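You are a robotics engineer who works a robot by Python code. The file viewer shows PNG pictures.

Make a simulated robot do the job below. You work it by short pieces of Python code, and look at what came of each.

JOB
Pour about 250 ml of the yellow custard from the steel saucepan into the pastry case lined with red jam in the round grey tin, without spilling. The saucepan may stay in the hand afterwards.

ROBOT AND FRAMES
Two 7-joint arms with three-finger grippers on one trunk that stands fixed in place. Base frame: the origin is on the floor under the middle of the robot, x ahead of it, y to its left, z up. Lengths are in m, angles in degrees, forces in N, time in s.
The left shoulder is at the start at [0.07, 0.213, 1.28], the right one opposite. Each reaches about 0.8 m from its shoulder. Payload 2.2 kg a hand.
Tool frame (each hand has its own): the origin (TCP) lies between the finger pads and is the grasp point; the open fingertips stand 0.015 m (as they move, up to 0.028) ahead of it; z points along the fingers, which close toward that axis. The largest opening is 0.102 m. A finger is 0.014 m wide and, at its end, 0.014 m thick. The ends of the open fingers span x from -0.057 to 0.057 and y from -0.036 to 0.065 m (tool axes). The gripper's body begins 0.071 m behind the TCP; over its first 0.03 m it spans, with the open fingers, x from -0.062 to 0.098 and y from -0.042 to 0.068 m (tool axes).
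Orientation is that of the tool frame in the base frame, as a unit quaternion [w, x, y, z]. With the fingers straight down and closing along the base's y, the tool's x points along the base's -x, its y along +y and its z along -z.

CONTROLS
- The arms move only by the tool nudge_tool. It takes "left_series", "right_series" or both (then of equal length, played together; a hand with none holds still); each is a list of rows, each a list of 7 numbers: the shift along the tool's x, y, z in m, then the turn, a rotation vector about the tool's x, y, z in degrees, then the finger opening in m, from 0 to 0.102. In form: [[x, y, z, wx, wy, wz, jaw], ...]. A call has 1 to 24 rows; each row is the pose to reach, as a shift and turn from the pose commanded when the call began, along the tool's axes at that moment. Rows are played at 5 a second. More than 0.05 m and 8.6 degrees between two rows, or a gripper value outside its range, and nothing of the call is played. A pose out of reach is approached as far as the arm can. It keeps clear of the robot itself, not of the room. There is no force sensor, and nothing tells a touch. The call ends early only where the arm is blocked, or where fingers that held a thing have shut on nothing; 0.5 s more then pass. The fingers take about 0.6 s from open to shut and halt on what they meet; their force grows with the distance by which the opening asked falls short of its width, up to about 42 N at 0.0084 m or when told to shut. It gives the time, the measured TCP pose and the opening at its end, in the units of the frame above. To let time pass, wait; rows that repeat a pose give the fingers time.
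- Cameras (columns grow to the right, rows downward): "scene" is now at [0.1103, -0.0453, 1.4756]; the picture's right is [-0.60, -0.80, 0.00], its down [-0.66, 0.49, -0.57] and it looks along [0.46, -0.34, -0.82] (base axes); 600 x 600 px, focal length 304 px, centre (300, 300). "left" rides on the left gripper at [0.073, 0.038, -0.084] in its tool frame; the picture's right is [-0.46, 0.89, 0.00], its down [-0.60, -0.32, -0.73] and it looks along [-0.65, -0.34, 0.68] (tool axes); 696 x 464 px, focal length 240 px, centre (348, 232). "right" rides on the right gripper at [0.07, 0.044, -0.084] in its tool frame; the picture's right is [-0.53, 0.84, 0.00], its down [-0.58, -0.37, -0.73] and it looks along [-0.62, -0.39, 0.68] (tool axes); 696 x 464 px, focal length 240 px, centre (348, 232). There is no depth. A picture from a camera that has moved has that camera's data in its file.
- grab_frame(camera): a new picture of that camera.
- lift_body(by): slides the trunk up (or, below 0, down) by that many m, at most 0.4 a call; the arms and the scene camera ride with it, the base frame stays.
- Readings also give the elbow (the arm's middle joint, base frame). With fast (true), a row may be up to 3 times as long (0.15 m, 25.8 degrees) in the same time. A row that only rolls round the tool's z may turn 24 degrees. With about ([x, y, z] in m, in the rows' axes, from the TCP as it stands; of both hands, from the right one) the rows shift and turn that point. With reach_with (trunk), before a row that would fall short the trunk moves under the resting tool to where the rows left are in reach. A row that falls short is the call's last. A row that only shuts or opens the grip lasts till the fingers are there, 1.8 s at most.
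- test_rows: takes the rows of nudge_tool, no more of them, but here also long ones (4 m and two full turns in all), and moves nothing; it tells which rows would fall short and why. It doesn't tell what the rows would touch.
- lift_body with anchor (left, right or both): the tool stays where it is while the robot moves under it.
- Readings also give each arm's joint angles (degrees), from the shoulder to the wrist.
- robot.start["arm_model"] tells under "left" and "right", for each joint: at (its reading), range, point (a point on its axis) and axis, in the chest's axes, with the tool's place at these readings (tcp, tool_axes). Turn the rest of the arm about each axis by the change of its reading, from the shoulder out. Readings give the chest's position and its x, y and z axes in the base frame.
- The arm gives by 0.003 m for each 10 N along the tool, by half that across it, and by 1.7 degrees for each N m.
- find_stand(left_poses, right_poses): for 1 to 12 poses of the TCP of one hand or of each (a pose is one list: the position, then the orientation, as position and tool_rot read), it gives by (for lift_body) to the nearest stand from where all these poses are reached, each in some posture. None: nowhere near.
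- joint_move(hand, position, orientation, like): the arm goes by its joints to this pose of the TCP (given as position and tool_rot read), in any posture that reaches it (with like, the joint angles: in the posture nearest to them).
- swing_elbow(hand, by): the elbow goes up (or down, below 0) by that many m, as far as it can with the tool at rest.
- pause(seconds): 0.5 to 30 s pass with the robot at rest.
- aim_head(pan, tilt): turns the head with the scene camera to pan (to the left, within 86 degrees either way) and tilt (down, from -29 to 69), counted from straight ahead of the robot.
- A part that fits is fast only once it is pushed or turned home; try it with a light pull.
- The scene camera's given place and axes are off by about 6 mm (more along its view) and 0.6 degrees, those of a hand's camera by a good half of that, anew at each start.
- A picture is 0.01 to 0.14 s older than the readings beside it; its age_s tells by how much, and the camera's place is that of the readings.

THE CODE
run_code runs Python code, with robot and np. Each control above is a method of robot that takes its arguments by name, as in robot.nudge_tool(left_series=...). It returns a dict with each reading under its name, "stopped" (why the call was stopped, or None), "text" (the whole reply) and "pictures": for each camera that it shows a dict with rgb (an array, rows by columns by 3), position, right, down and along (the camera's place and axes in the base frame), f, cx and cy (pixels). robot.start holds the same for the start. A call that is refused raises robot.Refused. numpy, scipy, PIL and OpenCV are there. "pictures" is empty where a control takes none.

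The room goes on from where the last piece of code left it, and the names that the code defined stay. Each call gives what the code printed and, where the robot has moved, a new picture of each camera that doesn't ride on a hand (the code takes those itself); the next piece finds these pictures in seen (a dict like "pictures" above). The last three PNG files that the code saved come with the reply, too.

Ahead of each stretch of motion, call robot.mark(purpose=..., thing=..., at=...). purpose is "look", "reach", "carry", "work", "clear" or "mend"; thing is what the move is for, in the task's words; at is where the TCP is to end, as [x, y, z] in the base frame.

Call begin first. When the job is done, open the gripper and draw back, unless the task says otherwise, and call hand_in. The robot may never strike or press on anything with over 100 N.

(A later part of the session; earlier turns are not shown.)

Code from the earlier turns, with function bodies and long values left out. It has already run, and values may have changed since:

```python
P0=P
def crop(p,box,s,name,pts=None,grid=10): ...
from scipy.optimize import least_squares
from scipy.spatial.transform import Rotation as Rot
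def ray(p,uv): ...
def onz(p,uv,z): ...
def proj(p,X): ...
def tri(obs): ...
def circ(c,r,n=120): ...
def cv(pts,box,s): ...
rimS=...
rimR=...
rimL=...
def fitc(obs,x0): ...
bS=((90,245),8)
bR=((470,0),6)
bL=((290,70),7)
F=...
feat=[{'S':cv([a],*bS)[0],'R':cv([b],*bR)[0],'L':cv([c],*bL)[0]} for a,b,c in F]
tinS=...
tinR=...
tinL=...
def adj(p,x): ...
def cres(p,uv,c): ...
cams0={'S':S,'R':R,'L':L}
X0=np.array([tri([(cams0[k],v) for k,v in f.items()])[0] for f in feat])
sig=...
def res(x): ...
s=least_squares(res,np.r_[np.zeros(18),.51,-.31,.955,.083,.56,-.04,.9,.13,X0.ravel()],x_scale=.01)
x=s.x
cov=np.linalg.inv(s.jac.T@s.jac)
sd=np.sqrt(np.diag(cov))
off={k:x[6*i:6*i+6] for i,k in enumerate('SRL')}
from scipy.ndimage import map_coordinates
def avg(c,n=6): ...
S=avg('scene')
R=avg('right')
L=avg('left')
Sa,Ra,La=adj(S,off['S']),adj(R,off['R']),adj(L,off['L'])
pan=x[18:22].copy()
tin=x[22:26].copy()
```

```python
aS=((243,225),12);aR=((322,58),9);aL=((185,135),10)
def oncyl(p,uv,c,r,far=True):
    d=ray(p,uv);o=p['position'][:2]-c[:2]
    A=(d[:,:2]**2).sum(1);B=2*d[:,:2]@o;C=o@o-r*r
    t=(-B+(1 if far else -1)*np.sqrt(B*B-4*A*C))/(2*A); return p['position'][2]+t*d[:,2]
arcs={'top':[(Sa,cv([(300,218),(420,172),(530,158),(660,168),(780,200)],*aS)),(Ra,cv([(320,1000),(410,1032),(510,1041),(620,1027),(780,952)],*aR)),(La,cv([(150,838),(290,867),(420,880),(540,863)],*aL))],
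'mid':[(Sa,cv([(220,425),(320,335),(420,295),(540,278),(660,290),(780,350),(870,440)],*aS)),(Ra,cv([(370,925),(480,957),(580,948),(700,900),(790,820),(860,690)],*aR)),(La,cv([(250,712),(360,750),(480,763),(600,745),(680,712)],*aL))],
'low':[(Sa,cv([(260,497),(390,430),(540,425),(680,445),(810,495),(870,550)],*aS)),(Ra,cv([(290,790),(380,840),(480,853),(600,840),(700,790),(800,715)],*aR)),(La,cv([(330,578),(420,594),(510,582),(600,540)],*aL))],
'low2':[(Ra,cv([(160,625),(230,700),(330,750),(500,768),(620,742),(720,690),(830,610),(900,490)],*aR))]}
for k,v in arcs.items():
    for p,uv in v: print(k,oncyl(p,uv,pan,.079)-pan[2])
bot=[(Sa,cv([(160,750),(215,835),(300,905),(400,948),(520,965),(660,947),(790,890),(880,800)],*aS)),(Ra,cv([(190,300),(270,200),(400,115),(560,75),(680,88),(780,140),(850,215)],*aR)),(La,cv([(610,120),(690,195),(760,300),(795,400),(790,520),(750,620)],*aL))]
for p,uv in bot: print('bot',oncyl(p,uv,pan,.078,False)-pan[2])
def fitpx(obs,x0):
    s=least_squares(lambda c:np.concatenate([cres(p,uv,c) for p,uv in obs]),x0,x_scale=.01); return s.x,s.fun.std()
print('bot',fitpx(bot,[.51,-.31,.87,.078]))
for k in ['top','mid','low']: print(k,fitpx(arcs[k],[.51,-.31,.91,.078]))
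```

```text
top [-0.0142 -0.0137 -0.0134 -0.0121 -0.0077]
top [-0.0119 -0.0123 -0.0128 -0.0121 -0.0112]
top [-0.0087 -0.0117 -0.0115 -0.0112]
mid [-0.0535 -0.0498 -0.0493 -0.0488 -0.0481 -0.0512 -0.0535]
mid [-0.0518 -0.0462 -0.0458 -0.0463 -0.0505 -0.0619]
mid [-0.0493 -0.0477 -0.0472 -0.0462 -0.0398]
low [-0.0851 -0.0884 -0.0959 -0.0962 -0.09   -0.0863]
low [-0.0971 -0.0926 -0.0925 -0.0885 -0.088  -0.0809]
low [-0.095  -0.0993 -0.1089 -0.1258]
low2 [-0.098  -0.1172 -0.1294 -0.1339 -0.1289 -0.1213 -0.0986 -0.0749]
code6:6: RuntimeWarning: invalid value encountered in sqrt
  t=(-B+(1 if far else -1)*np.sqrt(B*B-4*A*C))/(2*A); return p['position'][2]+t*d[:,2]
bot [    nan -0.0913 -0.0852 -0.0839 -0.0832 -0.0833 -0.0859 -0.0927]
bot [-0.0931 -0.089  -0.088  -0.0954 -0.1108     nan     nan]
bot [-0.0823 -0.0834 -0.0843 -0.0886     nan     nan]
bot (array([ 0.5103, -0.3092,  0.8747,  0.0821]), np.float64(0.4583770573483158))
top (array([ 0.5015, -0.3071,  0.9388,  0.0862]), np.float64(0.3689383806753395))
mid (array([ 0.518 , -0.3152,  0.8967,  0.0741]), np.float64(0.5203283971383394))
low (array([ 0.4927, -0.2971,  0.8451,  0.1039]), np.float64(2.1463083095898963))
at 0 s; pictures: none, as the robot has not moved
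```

```python
crop(Sa,(315,245,425,290),14,'a.png',grid=5)
crop(Ra,(170,60,340,130),9,'b.png',grid=5)
crop(Sa,(265,10,400,195),6,'c.png')
print('hub',tri([(Sa,(440,206)),(La,(55,237))]))
print('mic tip',tri([(Sa,(448,123)),(Ra,(65,338))]))
print('collar',tri([(Sa,(473,138)),(Ra,(131,283))]))
print('far counter corner',tri([(Sa,(177,136)),(Ra,(453,303))]))
```

```text
hub (array([ 0.4471, -0.8275,  0.8873]), [array([-0. ,  0.8]), array([-0.1,  1. ])])
mic tip (array([ 0.3532, -0.4992,  1.2682]), [array([ -0.5, -10.5]), array([  0.2, -21.9])])
collar (array([ 0.4401, -0.8194,  1.097 ]), [array([ 0., -0.]), array([ 0. , -0.1])])
far counter corner (array([ 1.3687, -0.3918,  0.8611]), [array([-0.1, -0.4]), array([-0.1, -0.4])])
at 0 s; pictures: a.png, b.png, c.png
```

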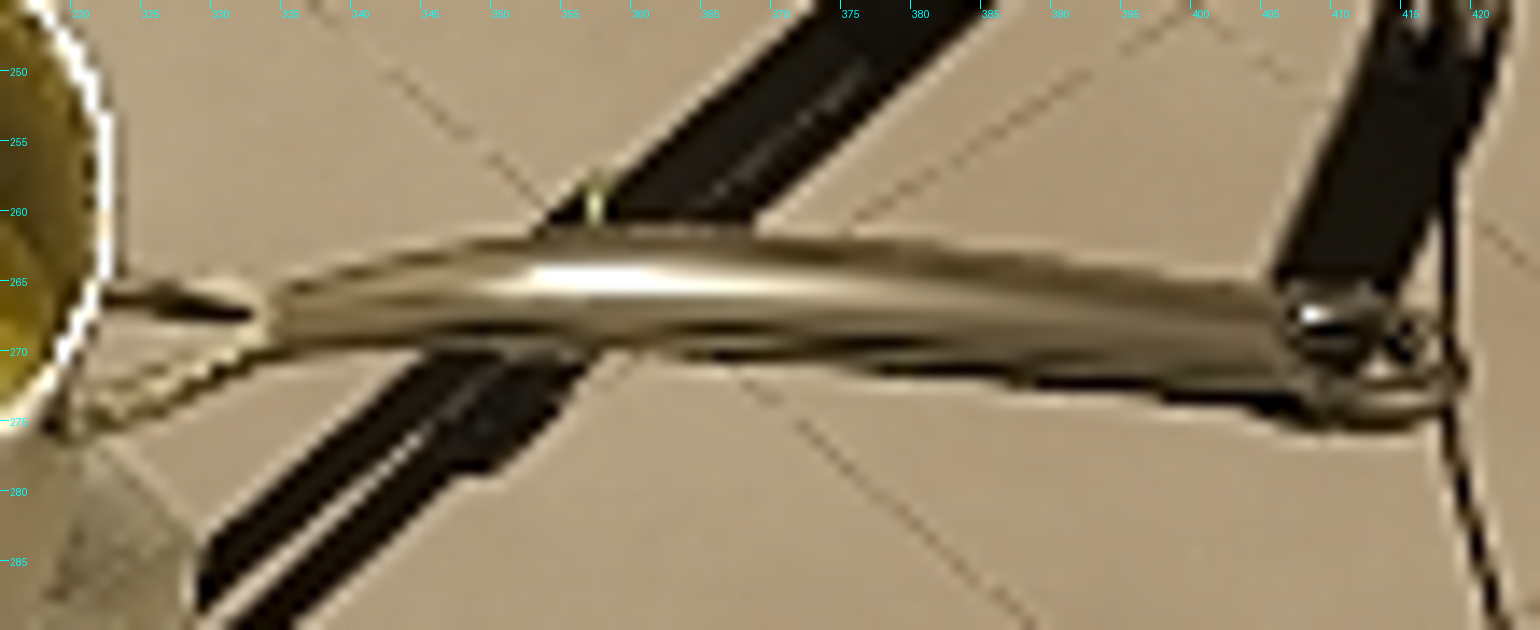

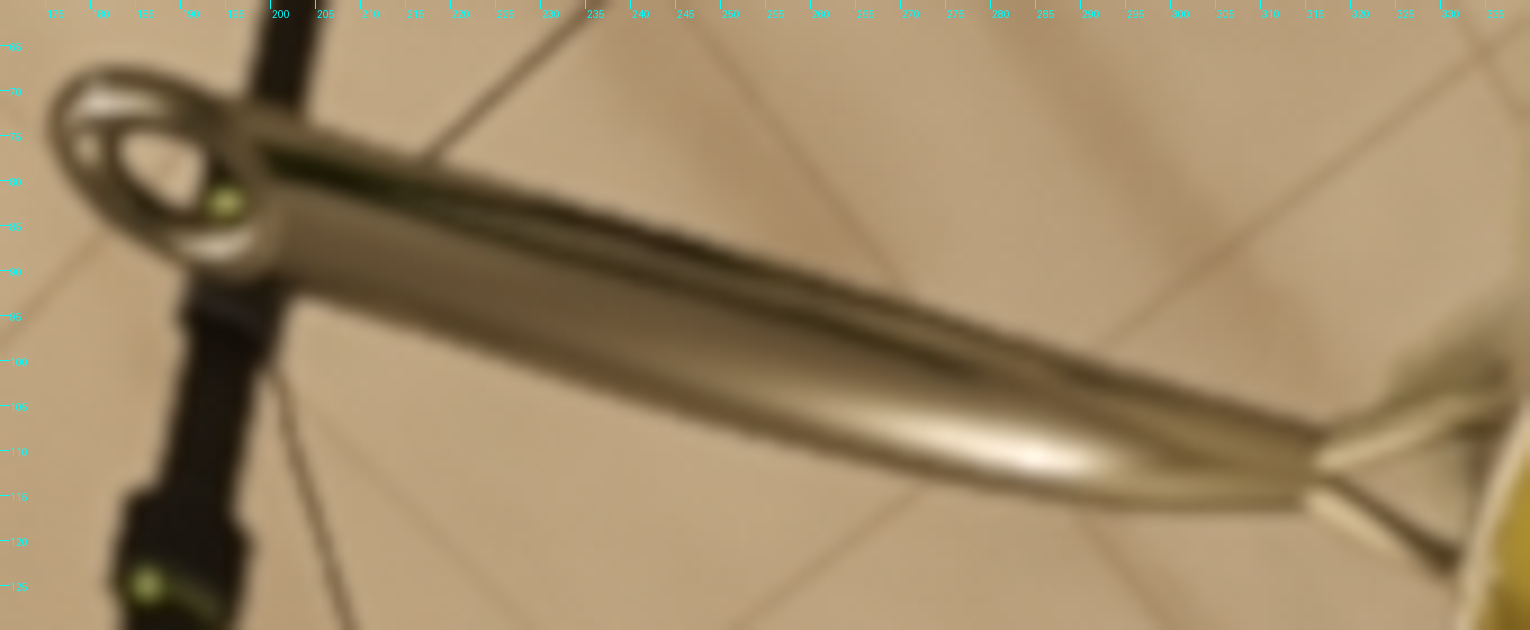

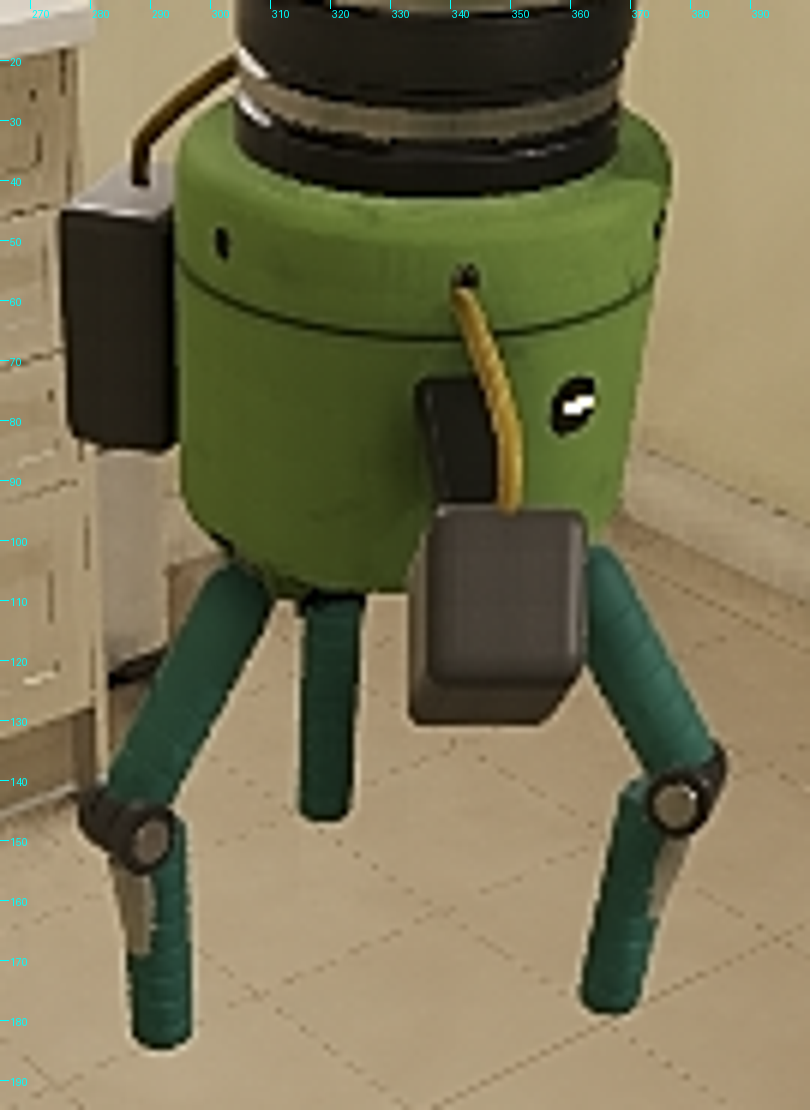

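```python
hS=((315,245),14);hR=((170,60),9);hL=((0,110),5)
E={'S':(cv([(270,297),(350,270),(450,245),(530,235),(640,228),(760,230),(900,245),(1050,262),(1200,280),(1270,288)],*hS),cv([(280,357),(350,348),(420,345),(610,350),(720,360),(850,372),(1000,388),(1150,403),(1260,415)],*hS)),
'R':(cv([(1300,512),(1200,514),(1100,511),(1000,498),(900,476),(800,450),(700,421),(600,385),(500,352),(400,321),(310,294)],*hR),cv([(1310,428),(1200,391),(1100,358),(1000,326),(900,294),(800,265),(700,236),(600,207),(500,178),(400,148),(320,124)],*hR)),
'L':(cv([(630,335),(520,333),(420,325),(360,318),(200,290),(100,262),(5,232)],*hL),cv([(620,290),(520,280),(420,262),(300,238),(200,215),(100,195),(5,178)],*hL))}
C={'S':Sa,'R':Ra,'L':La}
phi=np.radians(37.5); hb=-np.array([np.cos(phi),np.sin(phi),0]); hn=np.array([-np.sin(phi),np.cos(phi),0]); ez=np.array([0,0,1.])
def sd_poly(uv,poly):
    o=np.argsort(poly[:,0]); px,py=poly[o].T
    co=np.polyfit(px,py,4); return uv[:,1]-np.polyval(co,uv[:,0])
for s_ in np.arange(.12,.262,.015):
    def r_(q):
        a=np.linspace(0,2*np.pi,60)
        X=np.r_[pan[:2],0]+s_*hb+np.outer(q[0]+q[2]*np.cos(a),hn)+np.outer(q[1]+q[3]*np.sin(a),ez)
        out=[]
        for k in 'SRL':
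            uv=proj(C[k],X)
            if k=='L' and uv[:,0].min()<0: out+=[0,0]; continue
            up,lo=(E[k][0],E[k][1]) if k=='S' else (E[k][1],E[k][0])
            out+=[sd_poly(uv,up).min(),sd_poly(uv,lo).max()]
        return np.array(out)
    q=least_squares(r_,[0,.97,.011,.007],x_scale=.01); print(round(s_,3),q.x,q.fun.round(1))
# gripper geometry in the tool frame
def pose(r,h='right'):
    q=r[h+'_tool_rot']; return np.array(r[h+'_position']),Rot.from_quat([q[1],q[2],q[3],q[0]]).as_matrix()
p0,R0=pose(robot.start)
g=((265,10),6)
def inplane(p,uv,ang,offs=0):
    u=R0@np.array([np.cos(np.radians(ang)),np.sin(np.radians(ang)),0]); n=np.cross(R0[:,2],u)
    if (p['position']-p0)@n<0: n=-n
    d=ray(p,uv); t=((p0+offs*n-p['position'])@n)/(d@n); X=p['position']+t[:,None]*d-p0
    return np.c_[X@u,X@R0[:,2]]
print('f90',inplane(Sa,cv([(160,1035),(165,830),(245,585)],*g),90),inplane(Sa,cv([(150,843)],*g),90,.009))
print('f330',inplane(Sa,cv([(610,1000),(645,795),(595,565)],*g),330),inplane(Sa,cv([(677,803)],*g),330,.009))
print('R90',inplane(Ra,[(538,197)],90,.009),inplane(Ra,[(460,147),(498,218)],90))
print('R330',inplane(Ra,[(162,212)],330,.009),inplane(Ra,[(236,156),(201,226)],330))
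print(onz(Ra,[(65,338),(0,355),(0,268),(0,35)],1.1))
```

```text
0.12 [-0.0012  0.9506  0.0079  0.0051] [-0.5 -0.1  0.   0.2 -0.1 -0.6]
0.135 [-0.0007  0.9595  0.0103 -0.    ] [-0.2 -0.2  0.1 -0.  -0.2 -0.1]
0.15 [-0.0005  0.966   0.0119  0.    ] [-0.1 -0.1  0.1 -0.2 -0.3  0.1]
0.165 [-0.0006  0.9705  0.0131 -0.    ] [-0.1 -0.1  0.1 -0.1 -0.2  0. ]
0.18 [-0.0007  0.9741  0.0136  0.0029] [-0.2 -0.1 -0.   0.  -0.1 -0.2]
0.195 [-0.0005  0.977   0.0134  0.0055] [-0.4 -0.1 -0.  -0.  -0.1 -0.2]
0.21 [-0.0004  0.9793  0.0129  0.0064] [-0.4 -0.1 -0.  -0.  -0.1 -0.2]
0.225 [-0.0005  0.9809  0.0123  0.0057] [-0.2 -0.2  0.  -0.  -0.2 -0.1]
0.24 [-0.0007  0.9824  0.012   0.    ] [ 0.2 -0.5  0.   0.  -0.4  0.1]
0.255 [-0.001   0.9835  0.0115  0.0064] [-0.  0. -0.  0.  0.  0.]
f90 [[ 0.0579  0.016 ]
 [ 0.0554 -0.0296]
 [ 0.0358 -0.07  ]] [[ 0.0657 -0.0343]]
f330 [[ 0.06    0.0151]
 [ 0.0588 -0.031 ]
 [ 0.0411 -0.0711]] [[ 0.0669 -0.0354]]
R90 [[ 0.0689 -0.0333]] [[ 0.0611  0.0182]
 [ 0.0591 -0.0285]]
R330 [[ 0.068  -0.0341]] [[ 0.0613  0.0176]
 [ 0.0592 -0.0282]]
[[ 0.4829 -1.2781  1.1   ]
 [ 0.4301 -1.6446  1.1   ]
 [ 0.2949 -0.9477  1.1   ]
 [ 0.2085 -0.5027  1.1   ]]
at 0 s; pictures: none, as the robot has not moved
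```

```python
def plane(p,a,b):
    d=ray(p,[a,b]); n=np.cross(d[0],d[1]); return n/np.linalg.norm(n),p['position']
f1=onz(Sa,[(322,298)],0.01)[0]; f2=onz(Ra,[(148,150)],0.01)[0]; print('feet',f1,onz(La,[(147,150)],.01),f2)
pl=[plane(Sa,(322,298),(510,128)),plane(Ra,(228,211),(0,352)),plane(Ra,(148,150),(0,265))]
apex=np.linalg.solve(np.array([n for n,o in pl]),np.array([n@o for n,o in pl])); print('apex',apex)
n3,o3=plane(Ra,(0,36),(25,0)); print('leg3 plane',n3,(apex-o3)@n3)
f3=3*np.r_[apex[:2],0]-f1-f2; print('f3',f3,(f3-o3)@n3)
print('counter pts',onz(Sa,[(329,285),(277,232),(270,320),(152,402),(0,495)],.866))
print('book',tri([(Ra,(668,170)),(La,(503,230))]),tri([(Ra,(641,213)),(La,(491,264))]))
AM=robot.start['arm_model']['right']
def fk(q,chest=np.array([0.0004,0.0008,1.2796]),am=AM):
    Rm=np.eye(3);t=np.zeros(3);pts=[]
    for i in range(7):
        a=np.array(am['axis'][i]);a=a/np.linalg.norm(a);c=np.array(am['point'][i]); pts.append(Rm@c+t+chest)
        Ri=Rot.from_rotvec(a*np.radians(q[i]-am['at'][i])).as_matrix()
        t=Rm@(c-Ri@c)+t;Rm=Rm@Ri
    return Rm@np.array(am['tcp'])+t+chest,Rm@np.array(am['tool_axes']).T,np.array(pts)
def toolR(head,pitch):
    h=np.radians(head);p=np.radians(pitch)
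    z=np.array([np.cos(p)*np.cos(h),np.cos(p)*np.sin(h),-np.sin(p)]);xx=np.array([-np.sin(h),np.cos(h),0]);return np.c_[xx,np.cross(z,xx),z]
def row(pc,Rc,p,Rm,j): return [float(v) for v in np.r_[Rc.T@(p-pc),np.degrees(Rot.from_matrix(Rc.T@Rm).as_rotvec()),j]]
Rg=toolR(37.6,38); pinch_t=np.array([0,-.011,0.0])
pin=np.r_[pan[:2],0]+.16*hb-.0006*hn+.969*ez
pg=pin-Rg@pinch_t; print('grasp',pg)
rows=[row(p0,R0,pg+[0,0,.07],Rg,.07),row(p0,R0,pg,Rg,.07),row(p0,R0,pg+[0,0,.08],toolR(37.6,32),.07)]
lip_t=Rg.T@(pan[:3]-.0846*hb-pg)
for hd in [37.6,50,60]:
    rr=list(rows)
    for tl,z in [(0,1.02),(30,.99),(45,.98)]:
        Rp=toolR(hd,32+tl); pp=np.r_[tin[:2],z]-Rp@Rot.from_euler('x',6,degrees=True).as_matrix()@lip_t; rr.append(row(p0,R0,pp,Rp,.07)); print(hd,tl,pp)
    print(robot.test_rows(right_series=rr)['text'])
```

```text
feet [ 0.8505 -0.7705  0.01  ] [[ 0.4594 -1.304   0.01  ]] [ 0.2914 -1.6419  0.01  ]
apex [ 0.2727 -1.0394  1.466 ]
leg3 plane [ 0.9267 -0.0832 -0.3666] -0.030240931569573776
f3 [-0.3237 -0.7057 -0.02  ] -0.06598836167517023
counter pts [[ 0.4344 -0.3838  0.866 ]
 [ 0.6729 -0.3896  0.866 ]
 [ 0.4391 -0.2074  0.866 ]
 [ 0.4234  0.0842  0.866 ]
 [ 0.4291  0.3478  0.866 ]]
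book (array([0.9411, 0.1732, 0.8812]), [array([-0.2, -0.3]), array([0.1, 0.2])]) (array([1.0382, 0.13  , 0.9058]), [array([0. , 0.1]), array([-0. , -0.1])])
grasp [ 0.389  -0.4044  0.9777]
37.6 0 [ 0.4234 -0.1778  1.0487]
37.6 30 [ 0.46   -0.1497  1.1337]
37.6 45 [ 0.4947 -0.123   1.1684]
every row is in reach
50 0 [ 0.459  -0.2149  1.0487]
50 30 [ 0.4887 -0.1795  1.1337]
50 45 [ 0.5168 -0.146   1.1684]
every row is in reach
60 0 [ 0.493  -0.2387  1.0487]
60 30 [ 0.5161 -0.1986  1.1337]
60 45 [ 0.5379 -0.1608  1.1684]
every row is in reach
at 0 s; pictures: scene
```

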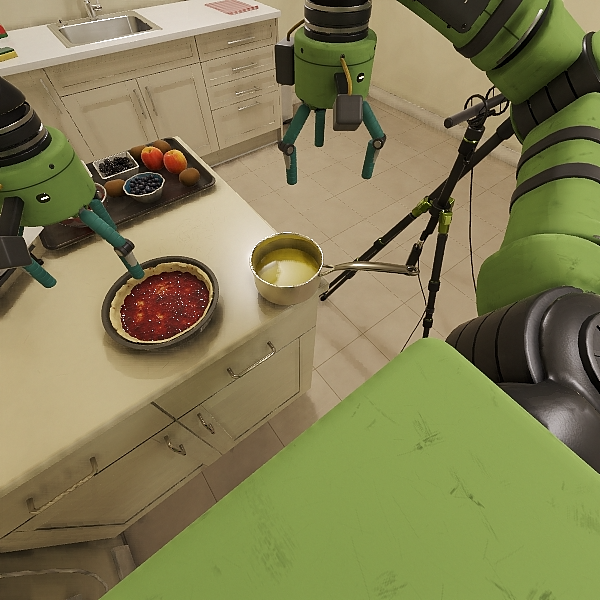

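```python
from scipy.spatial.transform import Slerp
cmd={'p':p0.copy(),'R':R0.copy(),'j':0.1}
def play(poses,**kw):
    rows=[row(cmd['p'],cmd['R'],p,Rm,j) for p,Rm,j in poses]
    r=robot.nudge_tool(right_series=rows,**kw)
    cmd['p'],cmd['R'],cmd['j']=poses[-1][0].copy(),poses[-1][1].copy(),poses[-1][2]
    pm,Rm=pose(r)
    print('t',r['t'],'stopped',r['stopped'],'pos',pm,'err',pm-cmd['p'],'rot err',np.degrees(Rot.from_matrix(cmd['R'].T@Rm).as_rotvec()).round(2),'w',r['right_gripper_width'],r['right_joint angles'],r['right_elbow'],r['chest position'])
    return r
def ease(u): return .5-.5*np.cos(np.pi*u)
def seg(pa,Ra_,ja,pb,Rb,jb,n):
    sl=Slerp([0,1],Rot.from_matrix([Ra_,Rb])); out=[]
    for i in range(1,n+1):
        u=ease(i/n); out.append((pa+(pb-pa)*u,sl(min(u,1)).as_matrix(),ja+(jb-ja)*u))
    return out
ppre=pg+.015*hb+.045*ez
ps=seg(p0,R0,.1,ppre,Rg,.058,15)
robot.mark(purpose='reach',thing='steel saucepan (handle)',at=[float(v) for v in pg])
r=play(ps); print(r['pictures'].keys())
r1=r; R1=avg('right');S1=avg('scene',3);L1=avg('left',3)
crop(R1,(0,0,696,464),2,'a.png',grid=50)
crop(S1,(230,170,500,330),5,'b.png')
```

```text
t 3.6 stopped None pos [ 0.3767 -0.4135  1.0221] err [-0.0004  0.     -0.0006] rot err [ 0.13 -0.33 -0.17] w 0.0559 [95.0, 111.8, -118.4, 112.8, -49.4, 33.5, -159.5] [-0.019, -0.501, 1.261] [0.0004, 0.0009, 1.2796]
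dict_keys([])
at 4 s; pictures: scene, a.png, b.png
```

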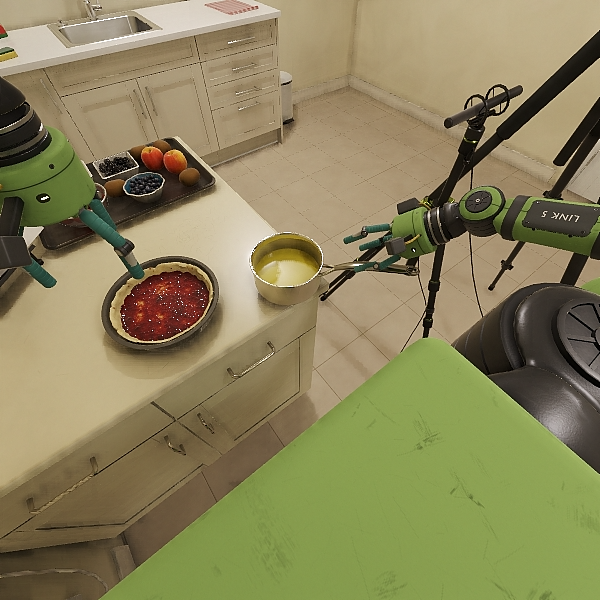

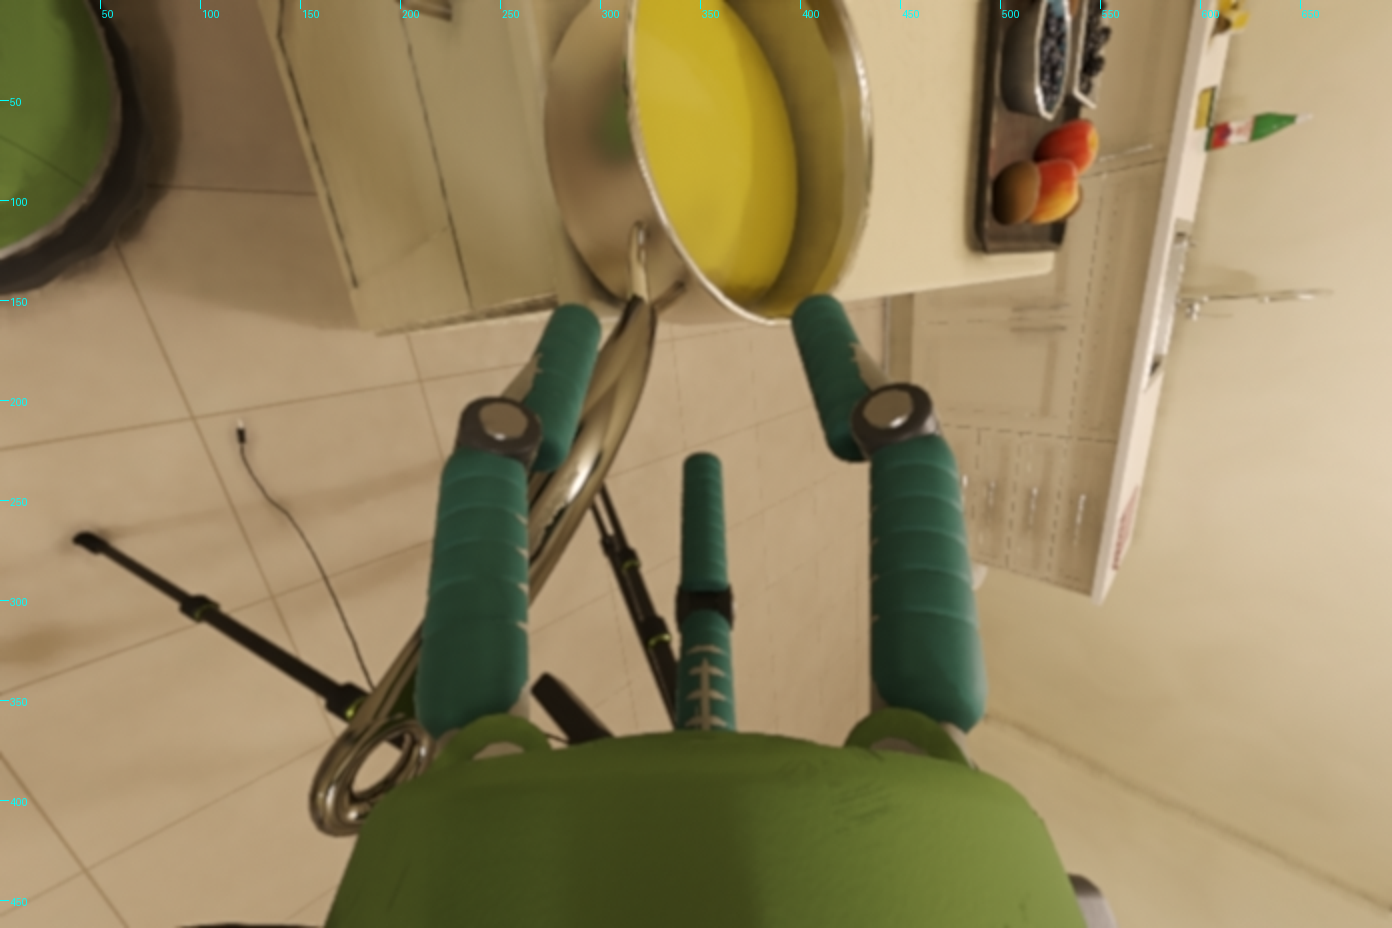

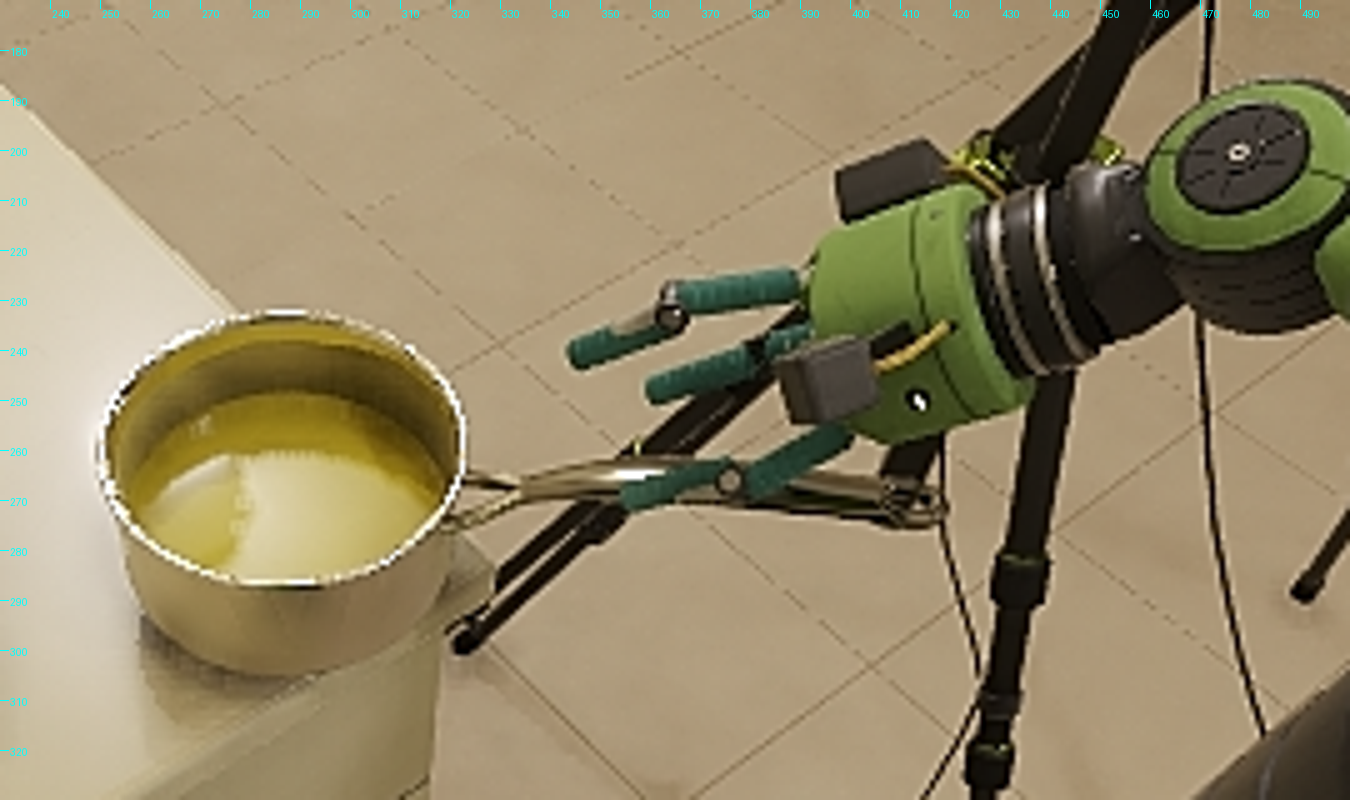

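```python
R1a=adj(R1,off['R'])
hs=np.array([.12,.135,.15,.165,.18,.195,.21,.225,.24,.255]);hz=np.array([.9506,.9595,.966,.9705,.9741,.977,.9793,.9809,.9824,.9835])
HC=np.r_[pan[:2],0]+np.outer(hs,hb)+np.outer(hz,ez)
crop(R1a,(260,0,450,175),7,'a.png',pts=[('red',proj(R1a,circ(pan,pan[3]))),('blue',proj(R1a,circ(pan[:3]-[0,0,.047],.079)))])
crop(R1a,(140,140,350,430),4,'b.png',pts=[('red',proj(R1a,HC)),('cyan',proj(R1a,x[26:].reshape(-1,3)[-2:]))])
crop(L1,(0,100,200,280),6,'c.png')
```

```text
at 4 s; pictures: a.png, b.png, c.png
```

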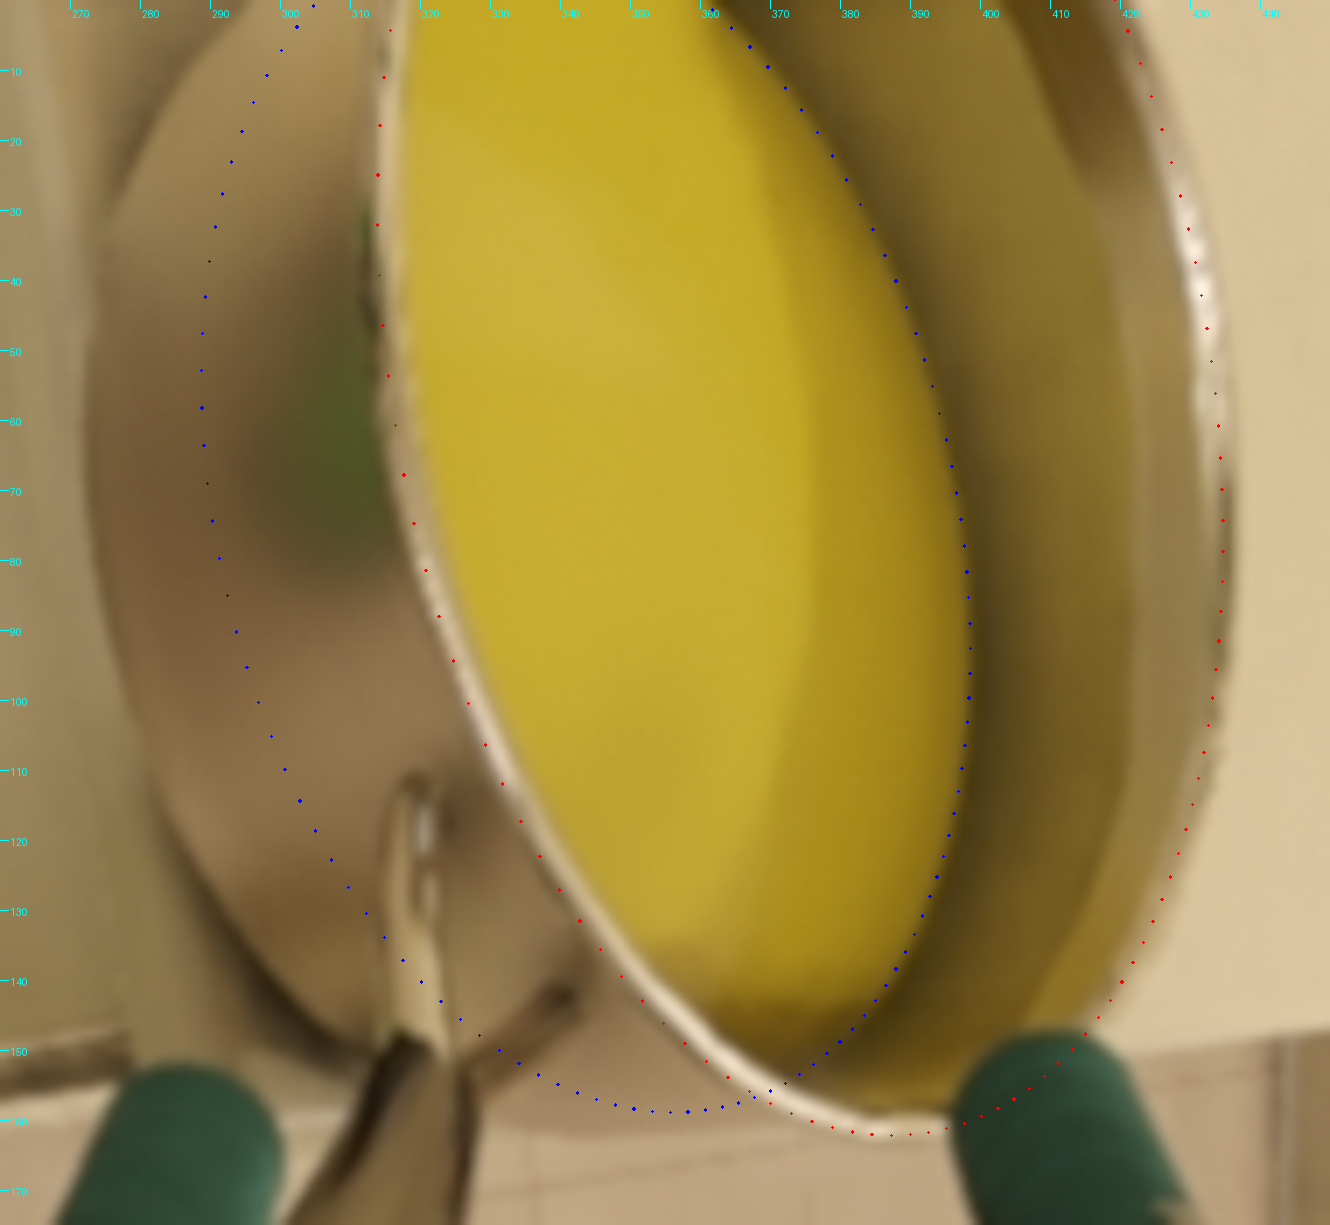

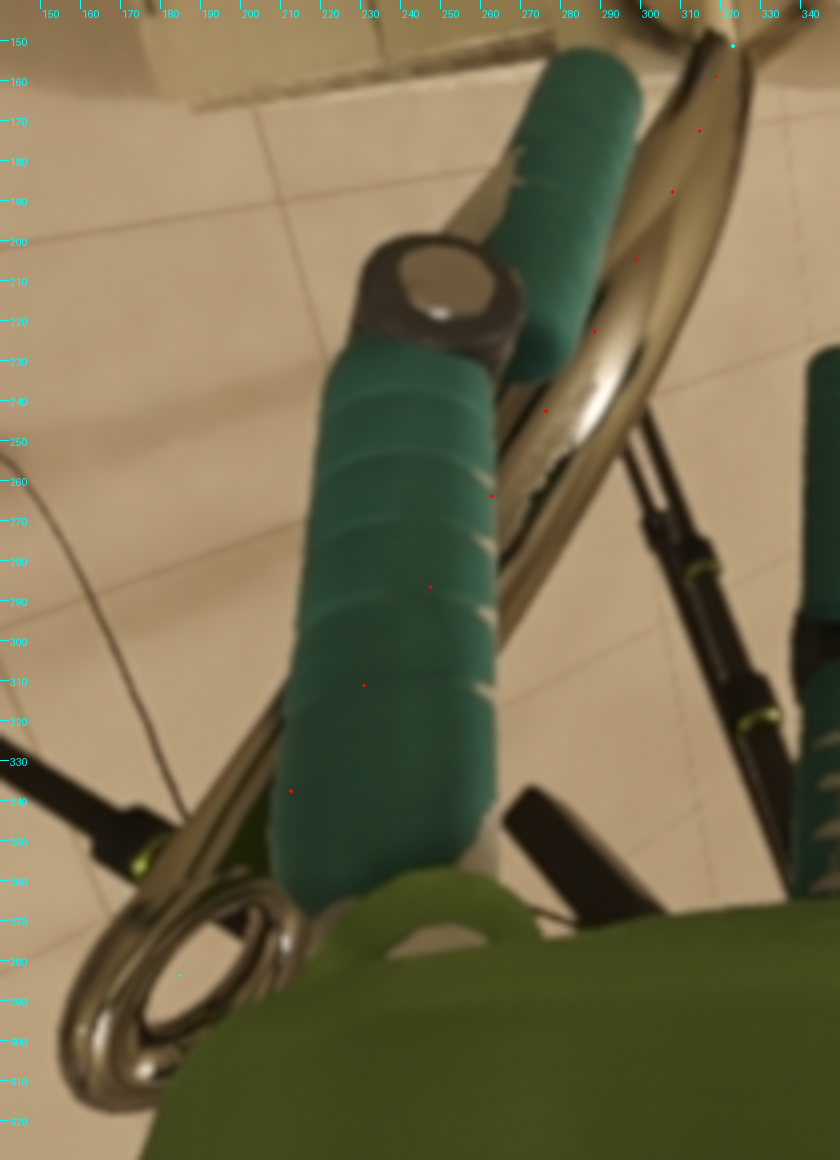

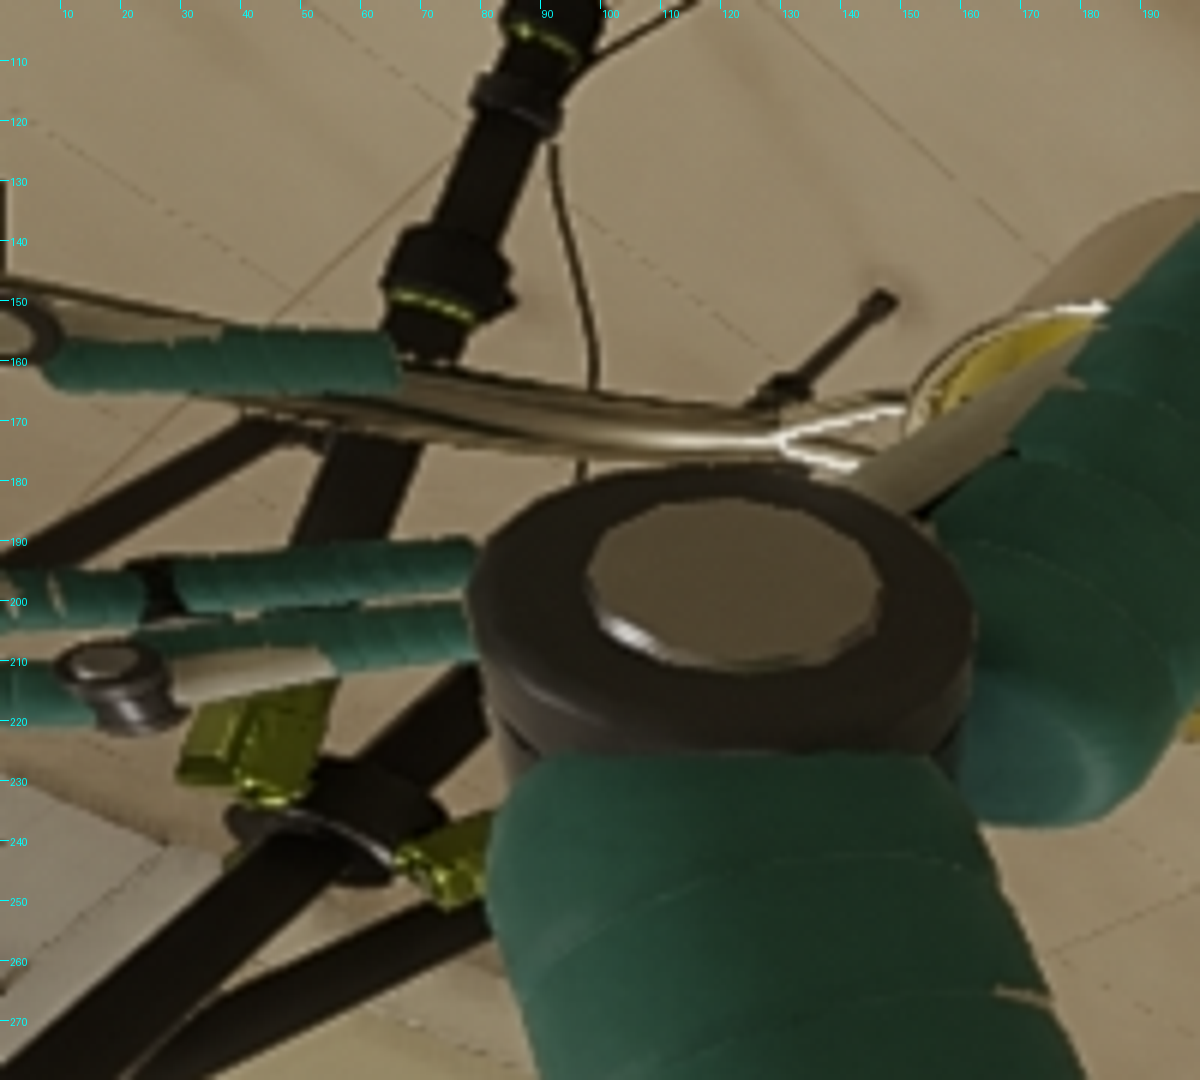

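```python
from scipy.ndimage import gaussian_filter1d
def samp(img,uv): return map_coordinates(img,[uv[...,1]-.5,uv[...,0]-.5],order=1,mode='nearest')
def edge(img,uv,nrm,w=4,sign=1,sm=4):
    t=np.arange(-w-1,w+1.001,.1); out=[];st=[]
    for a,n in zip(uv,nrm):
        pr=samp(img,a+t[:,None]*n); gr=gaussian_filter1d(pr,sm,order=1)
        gr=np.abs(gr) if sign==0 else sign*gr
        gr[:10]=0;gr[-10:]=0; i=np.argmax(gr); lo=i;hi=i
        while lo>0 and gr[lo-1]>.5*gr[i]: lo-=1
        while hi<len(t)-1 and gr[hi+1]>.5*gr[i]: hi+=1
        ww=gr[lo:hi+1]-.49*gr[i]; out.append(a+n*(ww@t[lo:hi+1]/(ww.sum()+1e-12))); st.append(gr[i]*10)
    return np.array(out),np.array(st)
def fing_edges(pa,pt,Rt,w,spec):
    img=pa['rgbf'][...,0]; out=[]
    for ang,zs,sides in spec:
        c=pt+Rt@np.array([np.cos(np.radians(ang)),np.sin(np.radians(ang)),0])*(w/2+.007)
        for z in zs:
            X=c+z*Rt[:,2]; n=np.cross(Rt[:,2],X-pa['position']); n/=np.linalg.norm(n)
            for sg in sides:
                a=proj(pa,X+sg*.007*n); t=proj(pa,X+sg*.007*n+1e-4*Rt[:,2])-a; nn=np.c_[-t[:,1],t[:,0]]; nn/=np.linalg.norm(nn)
                if (nn@(a-proj(pa,X))[0])[0]<0: nn=-nn
                e,st=edge(img,a,nn,w=7 if pa['f']<250 else 2.5); out.append((ang,sg,e[0],st[0]))
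    return out
p1,Rt1=pose(r1); w0,w1=.0999,.0559
FE=[('R',R,p0,R0,w0,fing_edges(Ra,p0,R0,w0,[(a,[0,.006],[1,-1]) for a in (90,210,330)])),
    ('R',R1,p1,Rt1,w1,fing_edges(R1a,p1,Rt1,w1,[(a,[.011,.017],[1,-1]) for a in (90,210,330)])),
    ('S',S,p0,R0,w0,fing_edges(Sa,p0,R0,w0,[(a,[0,.006],[1,-1]) for a in (90,210,330)])),
    ('S',S1,p1,Rt1,w1,fing_edges(adj(S1,off['S']),p1,Rt1,w1,[(a,[.011,.017],[1,-1]) for a in (90,210)]))]
rimR1=cv([(397,20),(388,200),(400,420),(445,620),(512,785),(600,930),(700,1040),(790,1100),(880,1125),(1130,950),(1195,790),(1222,560),(1205,300),(1170,150),(1125,25)],(260,0),7)
holeR1=cv([(197,968)],(140,140),4)[0]
def res2(x):
    o={k:x[6*i:6*i+6] for i,k in enumerate('SRL')}
    out=[res(x[:62])]
    c1=adj(adj(R1,o['R']),x[62:68]); out.append(x[62:68]/np.r_[[.0007]*3,np.radians([.2]*3)])
    out.append(cres(c1,rimR1,x[18:22])/.8)
    out.append((proj(c1,x[59:62])[0]-holeR1)/1.0)
    for k,p,pt,Rt,w,es in FE:
        c=adj(p,o[k])
        for ang,sg,e,st in es:
            X=pt+Rt@np.array([np.cos(np.radians(ang)),np.sin(np.radians(ang)),0])*(w/2+x[68])
            d=ray(c,e)[0]; n=np.cross(Rt[:,2],d); n/=np.linalg.norm(n)
            out.append([((c['position']-X)@n-sg*x[69])/(.0006 if k=='R' else .001)])
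    return np.concatenate(out)
s2=least_squares(res2,np.r_[x,np.zeros(6),.007,.007],x_scale=.01,loss='soft_l1',f_scale=1.5); x2=s2.x
sd2=np.sqrt(np.diag(np.linalg.inv(s2.jac.T@s2.jac)))
for i,k in enumerate('SRL'): print(k,x2[6*i:6*i+3],np.degrees(x2[6*i+3:6*i+6]))
print('pan',x2[18:22],sd2[18:22]);print('tin',x2[22:26]);print(x2[26:62].reshape(-1,3)); print(x2[62:]); print(np.round(s2.fun[-70:],1))
```

```text
S [-0.0004  0.0054 -0.0065] [-0.0482  0.1778  0.1778]
R [ 0.0002  0.0018 -0.0055] [-0.1167  0.235  -0.1247]
L [-0.0004  0.0023  0.0074] [-0.0129  0.096  -0.3412]
pan [ 0.5117 -0.3107  0.9486  0.0849] [0.0013 0.0009 0.0017 0.0004]
tin [ 0.6132 -0.0314  0.9125  0.1284]
[[ 0.6587  0.0151  0.8784]
 [ 0.6263  0.0281  0.8791]
 [ 0.5918 -0.0085  0.8802]
 [ 0.5654  0.0042  0.8789]
 [ 0.6589  0.0663  0.9032]
 [ 0.723  -0.0435  0.9037]
 [ 0.7005 -0.0858  0.8945]
 [ 0.5981  0.0799  0.9025]
 [ 0.6606 -0.1267  0.9031]
 [ 0.7085  0.0187  0.8954]
 [ 0.4206 -0.3791  0.9514]
 [ 0.2921 -0.4805  0.9884]]
[ 0.0001  0.0002 -0.0001 -0.0008  0.0009  0.0015  0.0089  0.0067]
[-0.  -0.3  0.2  0.1  0.3 -0.1 -0.2  0.3  0.4  0.1  0.7 -0.4 -0.7 -0.2  0.3  0.4  0.3  0.1  0.8 -0.3 -0.  -0.4 -0.   0.6 -0.1 -0.1  8.9  0.   0.2
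  4.   0.7  0.4  0.6  0.7  0.8 -7.8  0.7  0.9 -0.7 -0.8 -0.6 -0.7 -1.5 -1.1 -1.5 -1.  -0.2  1.1 -0.5  0.4  0.3 -0.4  0.3 -0.2  0.1  0.3  0.4  0.4
  0.1 -0.5  0.1 -0.5 -0.4  0.2 -0.2  0.5 -0.3  0.3 -0.3  0.5]
at 4 s; pictures: none, as the robot has not moved
```

```python
off={k:x2[6*i:6*i+6] for i,k in enumerate('SRL')}; pan=x2[18:22].copy(); tin=x2[22:26].copy()
Sa,Ra,La=adj(S,off['S']),adj(R,off['R']),adj(L,off['L']); R1a=adj(adj(R1,off['R']),x2[62:68])
C={'S':Sa,'R':Ra,'L':La}
phi=np.radians(37.7); hb=-np.array([np.cos(phi),np.sin(phi),0]); hn=np.array([-np.sin(phi),np.cos(phi),0])
e1=cv([(750,90),(742,170),(715,260),(680,335),(640,410),(600,480),(550,565),(503,640)],(140,140),4)
e2=cv([(680,85),(650,135),(635,165),(280,685),(230,760),(185,825)],(140,140),4)
c1=np.polyfit(e1[:,1],e1[:,0],4);c2=np.polyfit(e2[:,1],e2[:,0],2)
H=[]
for s_ in np.arange(.12,.262,.015):
    def r_(q):
        a=np.linspace(0,2*np.pi,90)
        X=np.r_[pan[:2],0]+s_*hb+np.outer(q[0]+q[2]*np.cos(a),hn)+np.outer(q[1]+q[3]*np.sin(a),ez)
        out=[q[0]/.0007]
        for k in 'SRL':
            uv=proj(C[k],X)
            if k=='L' and uv[:,0].min()<0: out+=[0,0]; continue
            up,lo=(E[k][0],E[k][1]) if k=='S' else (E[k][1],E[k][0])
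            out+=[sd_poly(uv,up).min(),sd_poly(uv,lo).max()]
        uv=proj(R1a,X)
        out.append((uv[:,0]-np.polyval(c1,uv[:,1])).max() if uv[:,1].max()<310 else 0)
        out.append((uv[:,0]-np.polyval(c2,uv[:,1])).min() if (s_<.15 or s_>.235) else 0)
        return np.array(out)
    q=least_squares(r_,[0,.97,.011,.007],x_scale=.01); print(round(s_,3),q.x,q.fun.round(1)); H.append(np.r_[s_,q.x])
H=np.array(H)
def hpt(s_): return np.r_[pan[:2],0]+s_*hb+np.interp(s_,H[:,0],H[:,2])*ez
for pitch in [35,36,37,38,39]:
    Rg=toolR(37.7,pitch); pg=hpt(.16)-Rg@np.array([0,-.011,0.0])
    T=np.array([Rg.T@(hpt(s_)-pg) for s_ in H[:,0]])
    print(pitch,'handle centre y at z=-.071,-.078',np.interp([.071,.078],-T[:,2],T[:,1]), 'at tip',np.interp([-.025,.016],-T[:,2],T[:,1]))
Rg=toolR(37.7,37.5); pg=hpt(.16)-Rg@np.array([0,-.011,0.0]); lip_t=Rg.T@(pan[:3]-.0846*hb-pg)
for hd in [65,75,85]:
    rr=[row(cmd['p'],cmd['R'],pg,Rg,.058),row(cmd['p'],cmd['R'],pg+[0,0,.07],toolR(37.7,31),.058)]
    for tl,z in [(0,1.02),(30,.99),(45,.98),(0,1.03)]:
        Rp=toolR(hd,31.5+tl); pp=np.r_[tin[:2],z]-Rp@Rot.from_euler('x',6,degrees=True).as_matrix()@lip_t; rr.append(row(cmd['p'],cmd['R'],pp,Rp,.058))
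    print(hd,robot.test_rows(right_series=rr)['text'])
```

```text
0.12 [-0.0003  0.952   0.007   0.0037] [-0.4 -0.3 -0.7  0.6 -0.4  0.8 -0.9  0.4 -0.9]
0.135 [-0.0001  0.9608  0.0092  0.0053] [-0.2 -0.5 -0.4  0.8 -0.3  0.3  0.2 -0.1 -0.7]
0.15 [-0.      0.9666  0.0121  0.    ] [-0.  -0.3 -0.1 -0.   0.1 -0.1  0.5 -0.4  0. ]
0.165 [-0.      0.9711  0.0132  0.0009] [-0.1 -0.2 -0.1 -0.1  0.  -0.   0.3 -0.2  0. ]
0.18 [-0.      0.9745  0.0136  0.0033] [-0.1 -0.2 -0.  -0.1 -0.1  0.1 -0.  -0.   0. ]
0.195 [-0.      0.9772  0.0134  0.0056] [-0.  -0.3  0.  -0.1 -0.1  0.1 -0.1 -0.   0. ]
0.21 [-0.      0.9795  0.0131  0.0063] [-0.1 -0.3 -0.  -0.1  0.2  0.1  0.  -0.2  0. ]
0.225 [-0.0001  0.9816  0.0129  0.0049] [-0.1 -0.3 -0.2 -0.3  0.6  0.1  0.4 -0.5  0. ]
0.24 [-0.0001  0.9829  0.0115  0.0026] [-0.2  0.4 -0.6  0.5 -0.2  0.1  0.3  0.  -0.4]
0.255 [-0.      0.9851  0.0112  0.0065] [-0.  -0.1 -0.3  0.3 -0.1  0.   0.   0.  -0.2]
35 handle centre y at z=-.071,-.078 [-0.0448 -0.0484] at tip [-0.004  -0.0172]
36 handle centre y at z=-.071,-.078 [-0.0464 -0.0501] at tip [-0.0036 -0.0175]
37 handle centre y at z=-.071,-.078 [-0.048  -0.0519] at tip [-0.0031 -0.0178]
38 handle centre y at z=-.071,-.078 [-0.0496 -0.0536] at tip [-0.0026 -0.0182]
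39 handle centre y at z=-.071,-.078 [-0.0513 -0.0554] at tip [-0.0021 -0.0185]
65 every row is in reach
75 right hand would fall short: row 3, 4 (row 3: joint 3, 7 at its end (1 is at the shoulder); short by 0.13 m and 23.0 degrees; another posture of the arm reaches the last pose; with reach_with the robot looks for a place from which the rows are in reach)
85 right hand would fall short: row 3, 4, 6 (row 3: joint 3, 7 at its end (1 is at the shoulder); short by 0.171 m and 34.0 degrees; another posture of the arm reaches the last pose; with reach_with the robot looks for a place from which the rows are in reach)
at 4 s; pictures: scene
```

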